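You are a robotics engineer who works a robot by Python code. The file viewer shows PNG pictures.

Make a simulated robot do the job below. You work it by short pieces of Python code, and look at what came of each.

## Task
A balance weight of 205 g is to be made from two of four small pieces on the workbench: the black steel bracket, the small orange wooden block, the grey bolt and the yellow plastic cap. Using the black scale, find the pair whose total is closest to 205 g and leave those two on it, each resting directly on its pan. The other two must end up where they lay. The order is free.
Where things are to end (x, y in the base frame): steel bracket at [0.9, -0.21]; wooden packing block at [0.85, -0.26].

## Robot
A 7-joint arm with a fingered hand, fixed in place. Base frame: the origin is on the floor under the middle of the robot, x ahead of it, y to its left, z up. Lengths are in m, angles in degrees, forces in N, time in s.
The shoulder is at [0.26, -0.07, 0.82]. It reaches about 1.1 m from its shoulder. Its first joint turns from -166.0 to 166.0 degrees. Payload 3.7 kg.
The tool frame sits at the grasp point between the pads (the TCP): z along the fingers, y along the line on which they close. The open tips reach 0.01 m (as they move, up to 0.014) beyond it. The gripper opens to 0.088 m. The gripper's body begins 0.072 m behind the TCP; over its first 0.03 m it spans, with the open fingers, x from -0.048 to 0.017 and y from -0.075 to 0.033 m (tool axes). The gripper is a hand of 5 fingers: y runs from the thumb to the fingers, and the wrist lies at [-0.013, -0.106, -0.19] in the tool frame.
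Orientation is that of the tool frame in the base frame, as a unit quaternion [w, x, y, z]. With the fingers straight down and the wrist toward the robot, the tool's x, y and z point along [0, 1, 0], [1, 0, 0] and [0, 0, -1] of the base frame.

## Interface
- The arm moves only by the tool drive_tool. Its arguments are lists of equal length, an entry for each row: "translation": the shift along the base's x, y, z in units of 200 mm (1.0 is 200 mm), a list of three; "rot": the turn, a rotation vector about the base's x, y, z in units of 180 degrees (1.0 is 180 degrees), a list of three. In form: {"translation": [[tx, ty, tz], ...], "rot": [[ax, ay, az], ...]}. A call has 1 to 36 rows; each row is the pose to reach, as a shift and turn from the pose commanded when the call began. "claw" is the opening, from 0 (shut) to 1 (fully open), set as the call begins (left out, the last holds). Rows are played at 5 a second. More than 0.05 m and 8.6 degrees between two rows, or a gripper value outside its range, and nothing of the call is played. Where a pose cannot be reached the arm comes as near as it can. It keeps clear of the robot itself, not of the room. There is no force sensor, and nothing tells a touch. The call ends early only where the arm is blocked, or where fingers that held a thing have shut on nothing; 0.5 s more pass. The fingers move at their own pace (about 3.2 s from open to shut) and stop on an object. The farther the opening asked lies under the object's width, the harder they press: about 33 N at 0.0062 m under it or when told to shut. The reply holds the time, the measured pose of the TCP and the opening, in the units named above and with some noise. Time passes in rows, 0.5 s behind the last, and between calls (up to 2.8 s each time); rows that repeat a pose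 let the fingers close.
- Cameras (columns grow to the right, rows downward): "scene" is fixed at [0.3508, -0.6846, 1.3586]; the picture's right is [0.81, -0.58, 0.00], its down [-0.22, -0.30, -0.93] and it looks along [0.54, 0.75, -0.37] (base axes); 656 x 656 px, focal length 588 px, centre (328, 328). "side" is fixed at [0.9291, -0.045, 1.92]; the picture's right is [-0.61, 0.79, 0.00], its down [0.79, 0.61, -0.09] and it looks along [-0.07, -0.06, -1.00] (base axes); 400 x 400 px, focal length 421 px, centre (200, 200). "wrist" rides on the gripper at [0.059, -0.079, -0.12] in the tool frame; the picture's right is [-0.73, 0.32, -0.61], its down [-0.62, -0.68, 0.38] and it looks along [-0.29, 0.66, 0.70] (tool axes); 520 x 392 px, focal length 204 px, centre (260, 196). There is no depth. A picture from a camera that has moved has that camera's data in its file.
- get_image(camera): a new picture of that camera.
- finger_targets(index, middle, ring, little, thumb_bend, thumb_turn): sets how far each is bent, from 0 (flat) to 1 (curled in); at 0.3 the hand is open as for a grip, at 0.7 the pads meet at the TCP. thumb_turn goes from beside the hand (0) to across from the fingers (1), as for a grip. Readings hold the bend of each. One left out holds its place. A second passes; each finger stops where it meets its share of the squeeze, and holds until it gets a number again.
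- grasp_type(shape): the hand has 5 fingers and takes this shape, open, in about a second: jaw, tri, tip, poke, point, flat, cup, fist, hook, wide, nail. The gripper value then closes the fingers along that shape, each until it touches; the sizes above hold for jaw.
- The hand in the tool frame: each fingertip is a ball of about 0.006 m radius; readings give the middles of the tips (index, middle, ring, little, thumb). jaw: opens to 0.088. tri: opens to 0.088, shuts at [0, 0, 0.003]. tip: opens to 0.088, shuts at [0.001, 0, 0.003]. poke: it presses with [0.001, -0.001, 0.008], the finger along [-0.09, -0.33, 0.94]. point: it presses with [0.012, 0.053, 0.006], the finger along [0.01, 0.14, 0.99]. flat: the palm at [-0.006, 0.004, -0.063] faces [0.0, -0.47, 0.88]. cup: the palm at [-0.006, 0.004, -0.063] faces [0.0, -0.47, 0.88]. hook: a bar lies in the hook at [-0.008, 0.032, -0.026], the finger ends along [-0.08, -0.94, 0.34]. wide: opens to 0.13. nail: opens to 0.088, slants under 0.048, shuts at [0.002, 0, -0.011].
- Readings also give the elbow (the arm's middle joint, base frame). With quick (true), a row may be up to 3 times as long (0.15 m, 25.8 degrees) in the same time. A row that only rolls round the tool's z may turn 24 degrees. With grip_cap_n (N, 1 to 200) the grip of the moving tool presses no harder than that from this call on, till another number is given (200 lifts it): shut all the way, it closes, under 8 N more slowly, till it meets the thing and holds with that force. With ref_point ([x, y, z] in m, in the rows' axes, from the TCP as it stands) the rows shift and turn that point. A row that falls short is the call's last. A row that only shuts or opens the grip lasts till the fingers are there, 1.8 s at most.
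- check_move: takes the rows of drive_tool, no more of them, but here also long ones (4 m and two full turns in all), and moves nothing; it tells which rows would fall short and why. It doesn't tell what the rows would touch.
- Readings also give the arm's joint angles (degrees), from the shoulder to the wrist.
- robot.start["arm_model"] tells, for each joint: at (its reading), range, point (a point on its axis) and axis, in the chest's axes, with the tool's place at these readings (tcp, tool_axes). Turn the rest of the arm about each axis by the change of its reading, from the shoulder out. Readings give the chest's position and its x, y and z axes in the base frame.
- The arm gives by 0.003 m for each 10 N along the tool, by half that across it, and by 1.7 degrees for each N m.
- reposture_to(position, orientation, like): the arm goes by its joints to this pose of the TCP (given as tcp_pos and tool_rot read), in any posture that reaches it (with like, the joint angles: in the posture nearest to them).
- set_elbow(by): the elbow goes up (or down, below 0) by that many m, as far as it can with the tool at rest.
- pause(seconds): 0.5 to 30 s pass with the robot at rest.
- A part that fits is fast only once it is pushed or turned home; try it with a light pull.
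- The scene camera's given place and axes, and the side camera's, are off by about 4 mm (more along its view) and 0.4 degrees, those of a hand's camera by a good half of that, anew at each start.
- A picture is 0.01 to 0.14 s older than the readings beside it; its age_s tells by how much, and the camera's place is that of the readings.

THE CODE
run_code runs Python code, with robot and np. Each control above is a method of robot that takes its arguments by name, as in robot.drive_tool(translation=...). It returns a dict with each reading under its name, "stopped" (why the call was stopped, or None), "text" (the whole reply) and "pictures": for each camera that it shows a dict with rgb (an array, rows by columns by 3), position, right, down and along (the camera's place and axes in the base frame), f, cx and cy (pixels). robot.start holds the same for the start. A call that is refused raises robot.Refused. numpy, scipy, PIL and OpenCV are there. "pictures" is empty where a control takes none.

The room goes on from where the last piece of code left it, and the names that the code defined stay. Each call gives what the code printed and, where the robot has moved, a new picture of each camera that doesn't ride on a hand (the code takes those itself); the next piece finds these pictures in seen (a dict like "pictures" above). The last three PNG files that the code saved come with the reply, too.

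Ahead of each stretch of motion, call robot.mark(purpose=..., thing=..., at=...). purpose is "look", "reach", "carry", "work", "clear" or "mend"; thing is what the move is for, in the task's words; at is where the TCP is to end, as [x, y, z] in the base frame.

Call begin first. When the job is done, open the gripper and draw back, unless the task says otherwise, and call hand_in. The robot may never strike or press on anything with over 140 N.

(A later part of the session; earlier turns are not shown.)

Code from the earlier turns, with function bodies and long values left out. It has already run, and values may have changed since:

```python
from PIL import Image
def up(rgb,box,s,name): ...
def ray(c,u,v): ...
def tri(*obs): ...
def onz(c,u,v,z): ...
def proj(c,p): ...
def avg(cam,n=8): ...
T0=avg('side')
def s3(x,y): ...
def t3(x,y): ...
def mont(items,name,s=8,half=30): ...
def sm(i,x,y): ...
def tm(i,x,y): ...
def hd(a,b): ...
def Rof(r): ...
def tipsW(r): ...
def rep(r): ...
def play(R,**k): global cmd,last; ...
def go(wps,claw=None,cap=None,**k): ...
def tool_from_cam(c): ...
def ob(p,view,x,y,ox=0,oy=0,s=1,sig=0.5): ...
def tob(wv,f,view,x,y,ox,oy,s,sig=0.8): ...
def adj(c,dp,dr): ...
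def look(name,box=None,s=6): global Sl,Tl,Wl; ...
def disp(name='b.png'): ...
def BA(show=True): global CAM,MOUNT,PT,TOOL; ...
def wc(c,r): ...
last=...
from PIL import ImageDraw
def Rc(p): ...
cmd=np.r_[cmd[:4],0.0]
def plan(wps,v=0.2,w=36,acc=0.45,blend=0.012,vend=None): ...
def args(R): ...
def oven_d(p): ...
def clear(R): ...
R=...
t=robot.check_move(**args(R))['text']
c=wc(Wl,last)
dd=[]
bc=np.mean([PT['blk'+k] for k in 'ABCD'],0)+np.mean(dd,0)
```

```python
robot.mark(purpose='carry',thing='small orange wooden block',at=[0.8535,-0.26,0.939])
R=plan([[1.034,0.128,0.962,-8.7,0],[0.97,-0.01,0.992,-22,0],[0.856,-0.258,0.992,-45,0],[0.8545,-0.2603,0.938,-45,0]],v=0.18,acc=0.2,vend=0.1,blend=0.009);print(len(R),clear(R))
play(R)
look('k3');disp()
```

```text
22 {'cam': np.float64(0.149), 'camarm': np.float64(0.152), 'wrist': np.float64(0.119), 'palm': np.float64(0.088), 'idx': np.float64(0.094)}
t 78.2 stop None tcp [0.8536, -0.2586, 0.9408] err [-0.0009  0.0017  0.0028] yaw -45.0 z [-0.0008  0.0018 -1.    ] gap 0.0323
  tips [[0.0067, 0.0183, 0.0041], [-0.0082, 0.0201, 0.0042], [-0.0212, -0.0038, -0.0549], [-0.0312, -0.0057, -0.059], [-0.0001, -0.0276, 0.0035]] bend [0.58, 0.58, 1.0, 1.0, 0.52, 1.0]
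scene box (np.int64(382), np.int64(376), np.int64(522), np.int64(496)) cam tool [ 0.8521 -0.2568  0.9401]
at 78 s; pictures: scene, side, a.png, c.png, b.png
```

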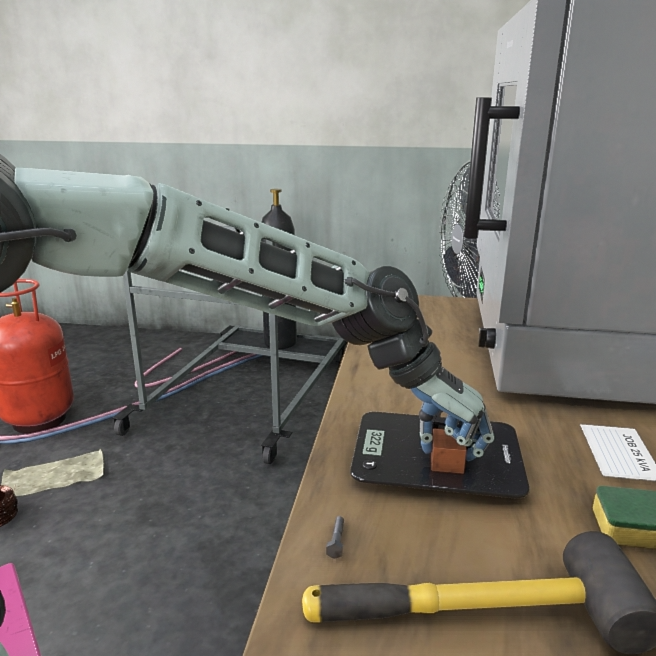

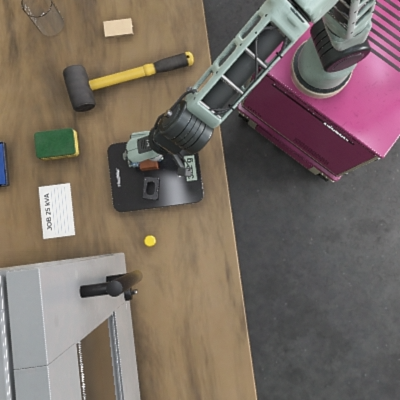

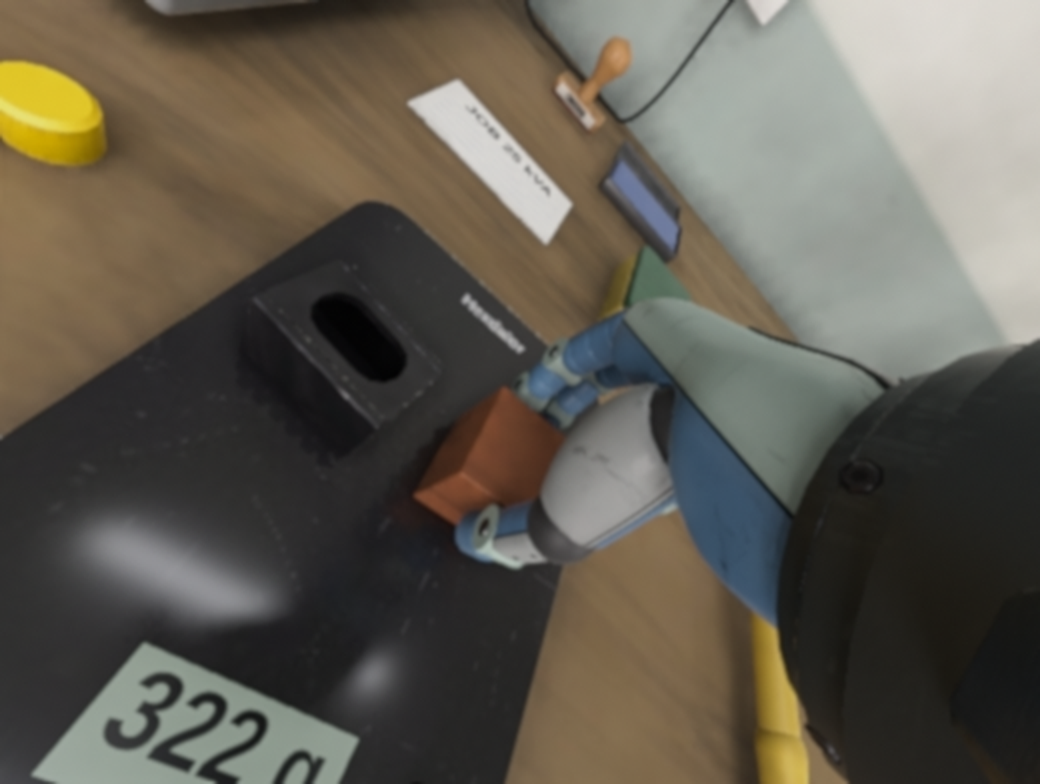

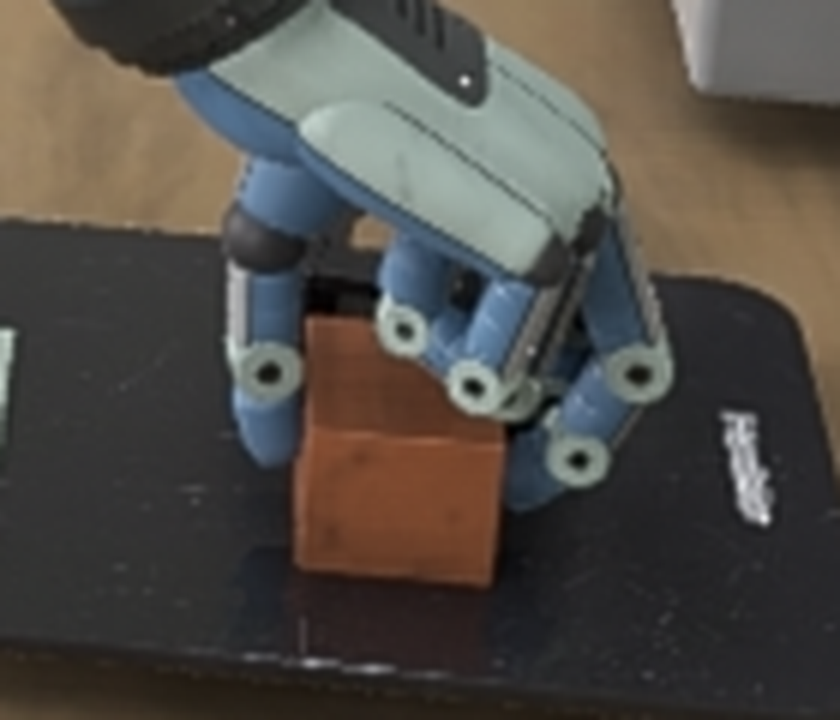

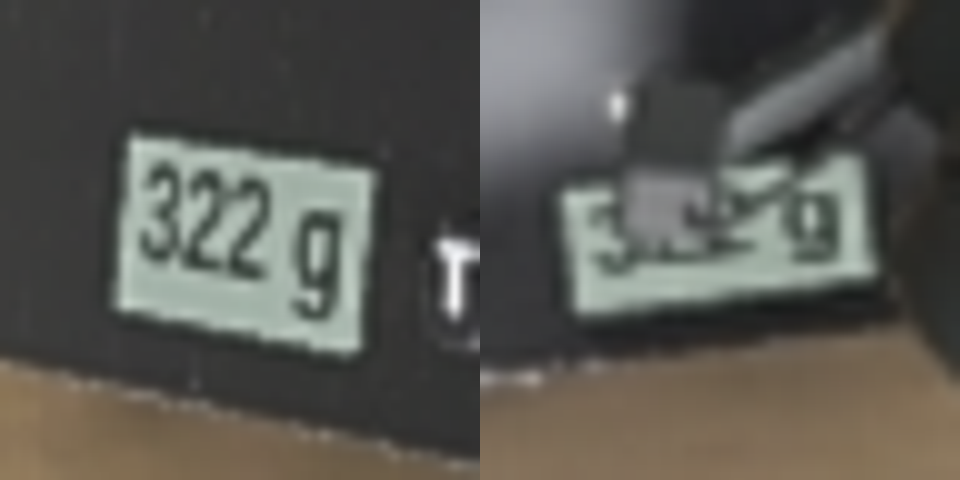

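```python
robot.mark(purpose='clear',thing='small orange wooden block',at=[0.8535,-0.26,0.939])
play([cmd.copy()],claw=0.7)
look('k4');disp()
```

```text
t 79.7 stop None tcp [0.8537, -0.2588, 0.9391] err [-0.0008  0.0015  0.0011] yaw -45.0 z [-0.0015  0.0037 -1.    ] gap 0.0642
  tips [[0.0071, 0.0368, 0.0047], [-0.008, 0.0367, 0.003], [-0.0209, -0.0046, -0.0479], [-0.0313, -0.0065, -0.0529], [0.0003, -0.0384, 0.003]] bend [0.41, 0.42, 0.96, 0.97, 0.41, 0.99]
scene box (np.int64(382), np.int64(377), np.int64(522), np.int64(497)) cam tool [ 0.8521 -0.2593  0.9391]
at 80 s; pictures: scene, side, a.png, c.png, b.png
```

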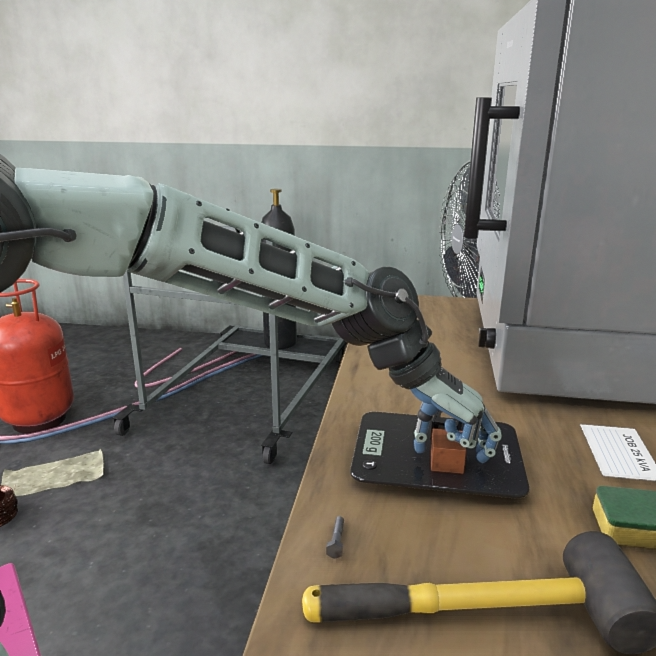

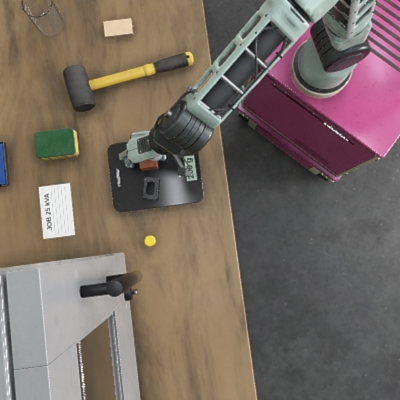

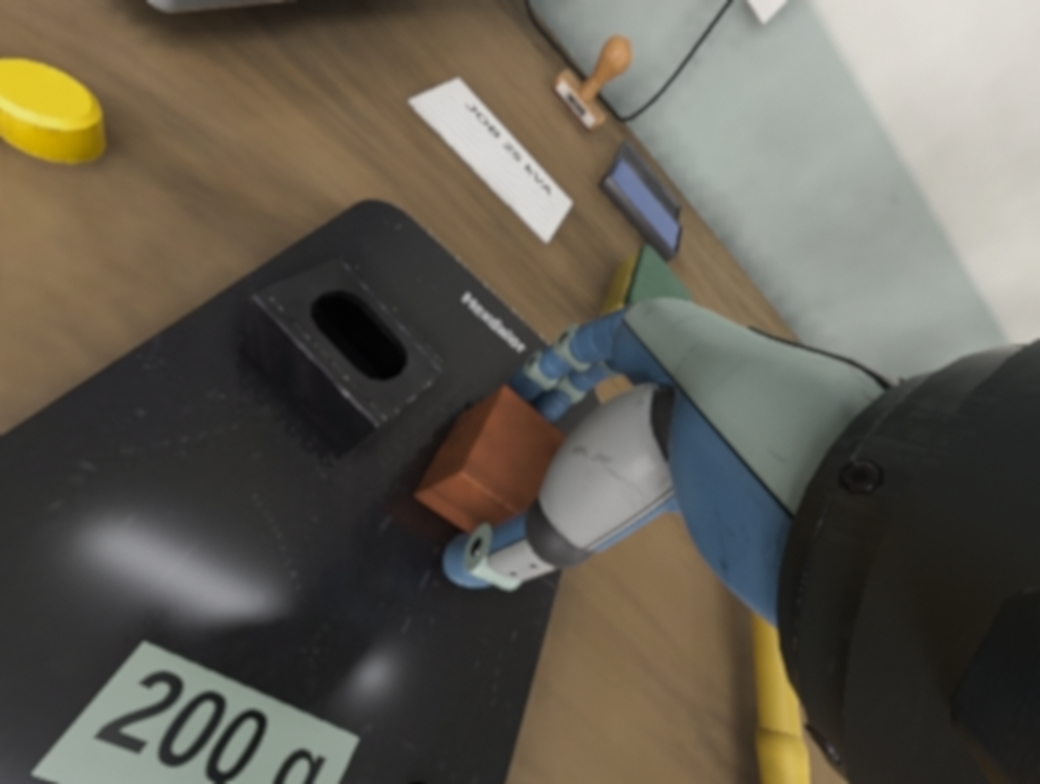

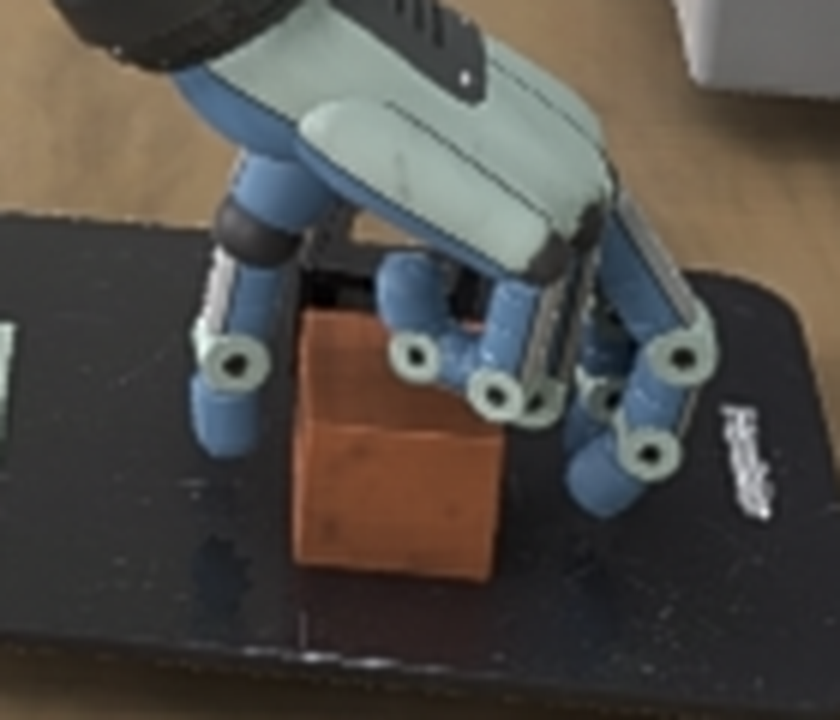

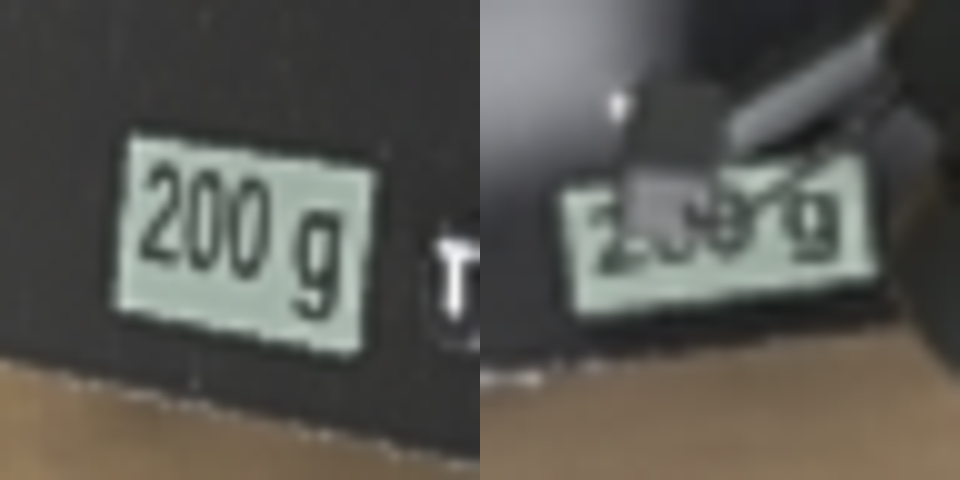

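```python
robot.mark(purpose='clear',thing='black scale',at=[0.72,-0.11,1.08])
go([[0.8545,-0.2603,1.0,-45,0],[0.72,-0.11,1.08,-25,0]],v=0.2,acc=0.25,blend=0.012,claw=1.0)
look('end');disp()
M=Image.new('RGB',(1200,750))
for i,t in enumerate((T0,Tl)):M.paste(Image.fromarray(t['rgb'].astype(np.uint8)).crop((20,10,260,310)).resize((600,750),Image.BICUBIC),(600*i,0))
M.save('a.png')
im=Image.fromarray(Sl['rgb'].astype(np.uint8)).crop((310,370,550,570)).resize((1200,1000),Image.BICUBIC);d=ImageDraw.Draw(im)
for p in([0.9,-0.21,0.945],[0.85,-0.26,0.95],PT['cap'],PT['bolthead'],PT['bolttip']):
    u,v=(proj(CAM['S'],p)-(310,370))*5;d.line([u-8,v,u+8,v],fill='lime',width=2);d.line([u,v-8,u,v+8],fill='lime',width=2)
im.save('c.png')
```

```text
t 82.4 stop None tcp [0.7194, -0.1095, 1.0812] err [-0.0006  0.0005  0.0012] yaw -25.2 z [-0.0038  0.0023 -1.    ] gap 0.0813
  tips [[0.0069, 0.0487, 0.002], [-0.0066, 0.0501, 0.003], [-0.021, -0.0063, -0.0456], [-0.0313, -0.0065, -0.0529], [-0.0003, -0.0503, 0.0007]] bend [0.31, 0.3, 0.95, 0.97, 0.34, 0.97]
scene box (np.int64(228), np.int64(261), np.int64(368), np.int64(381)) cam tool [ 0.7193 -0.1082  1.0808]
at 85 s; pictures: scene, side, b.png, a.png, c.png
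```

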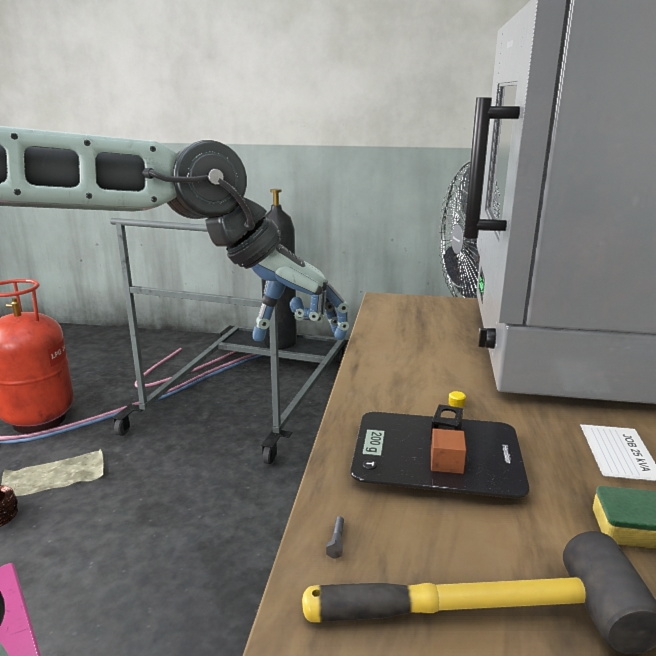

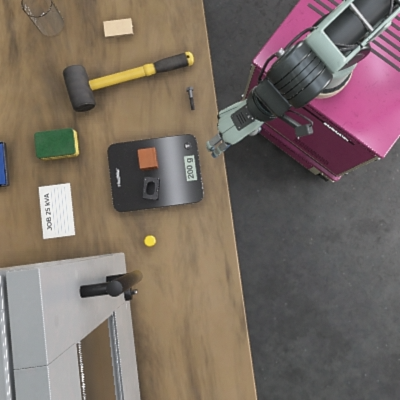

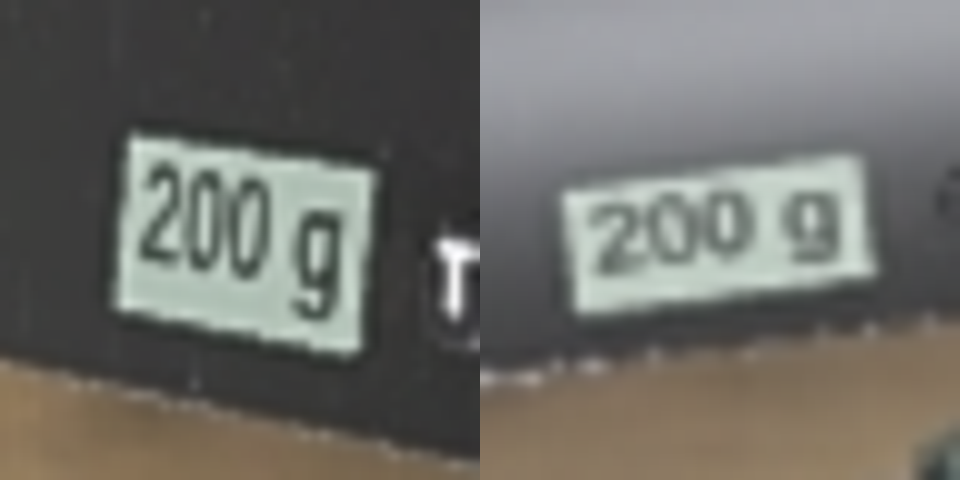

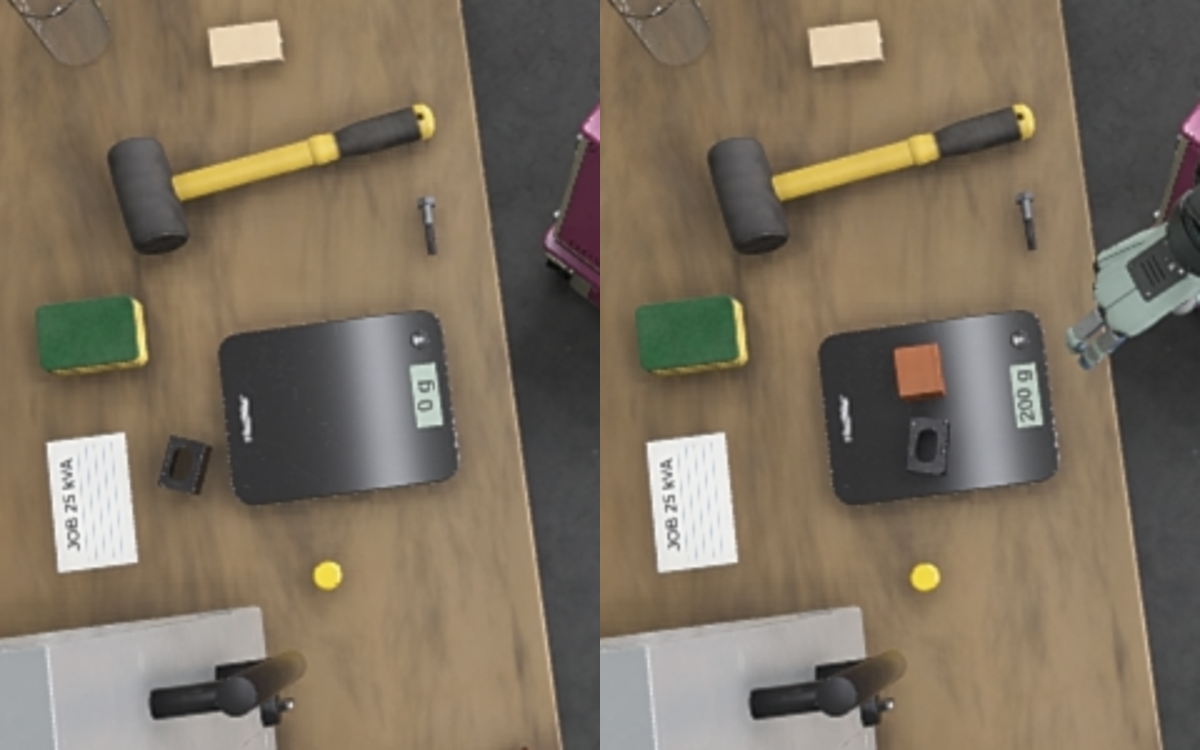

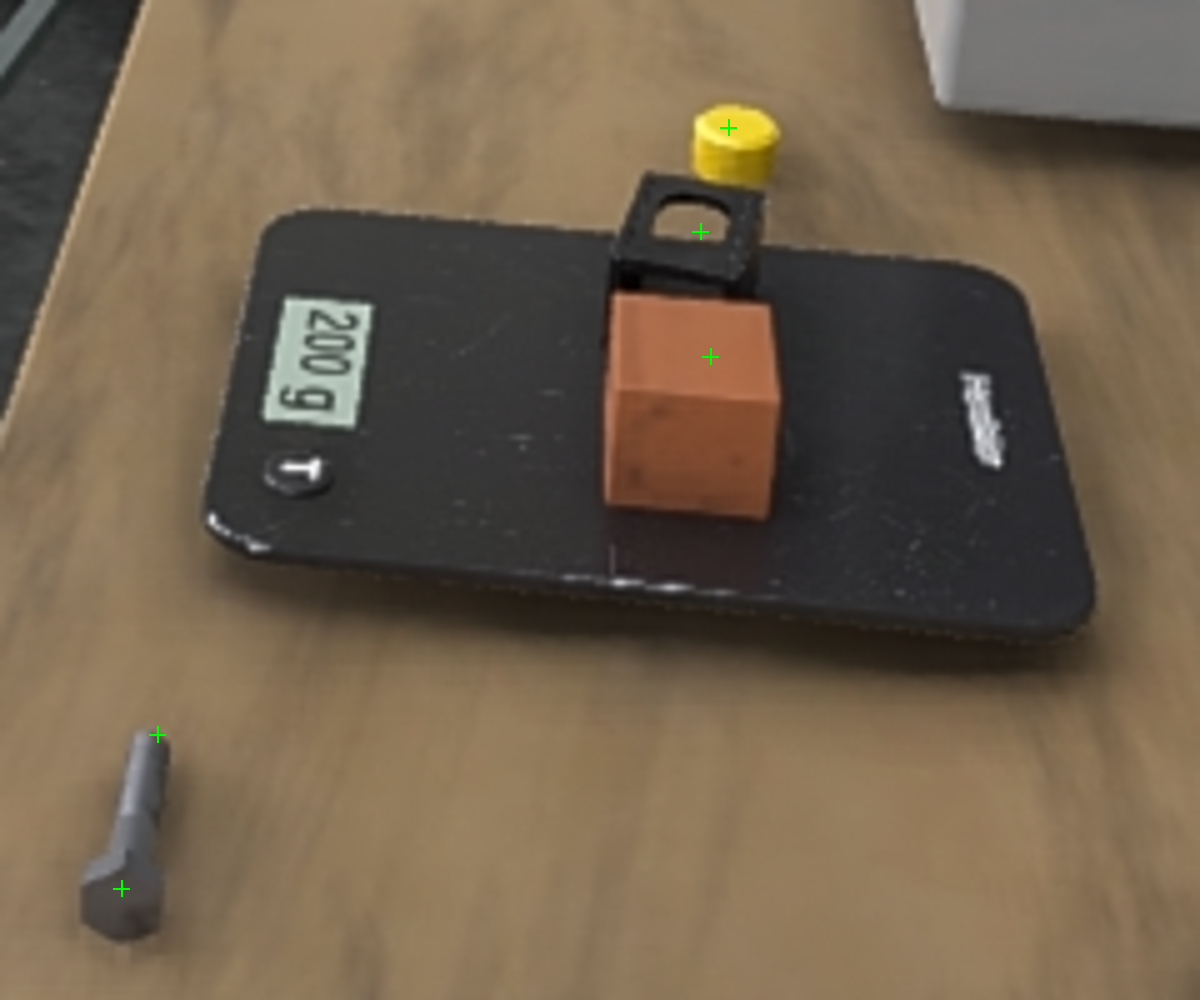

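Request:
hand_in()

```text
Handed in.
```

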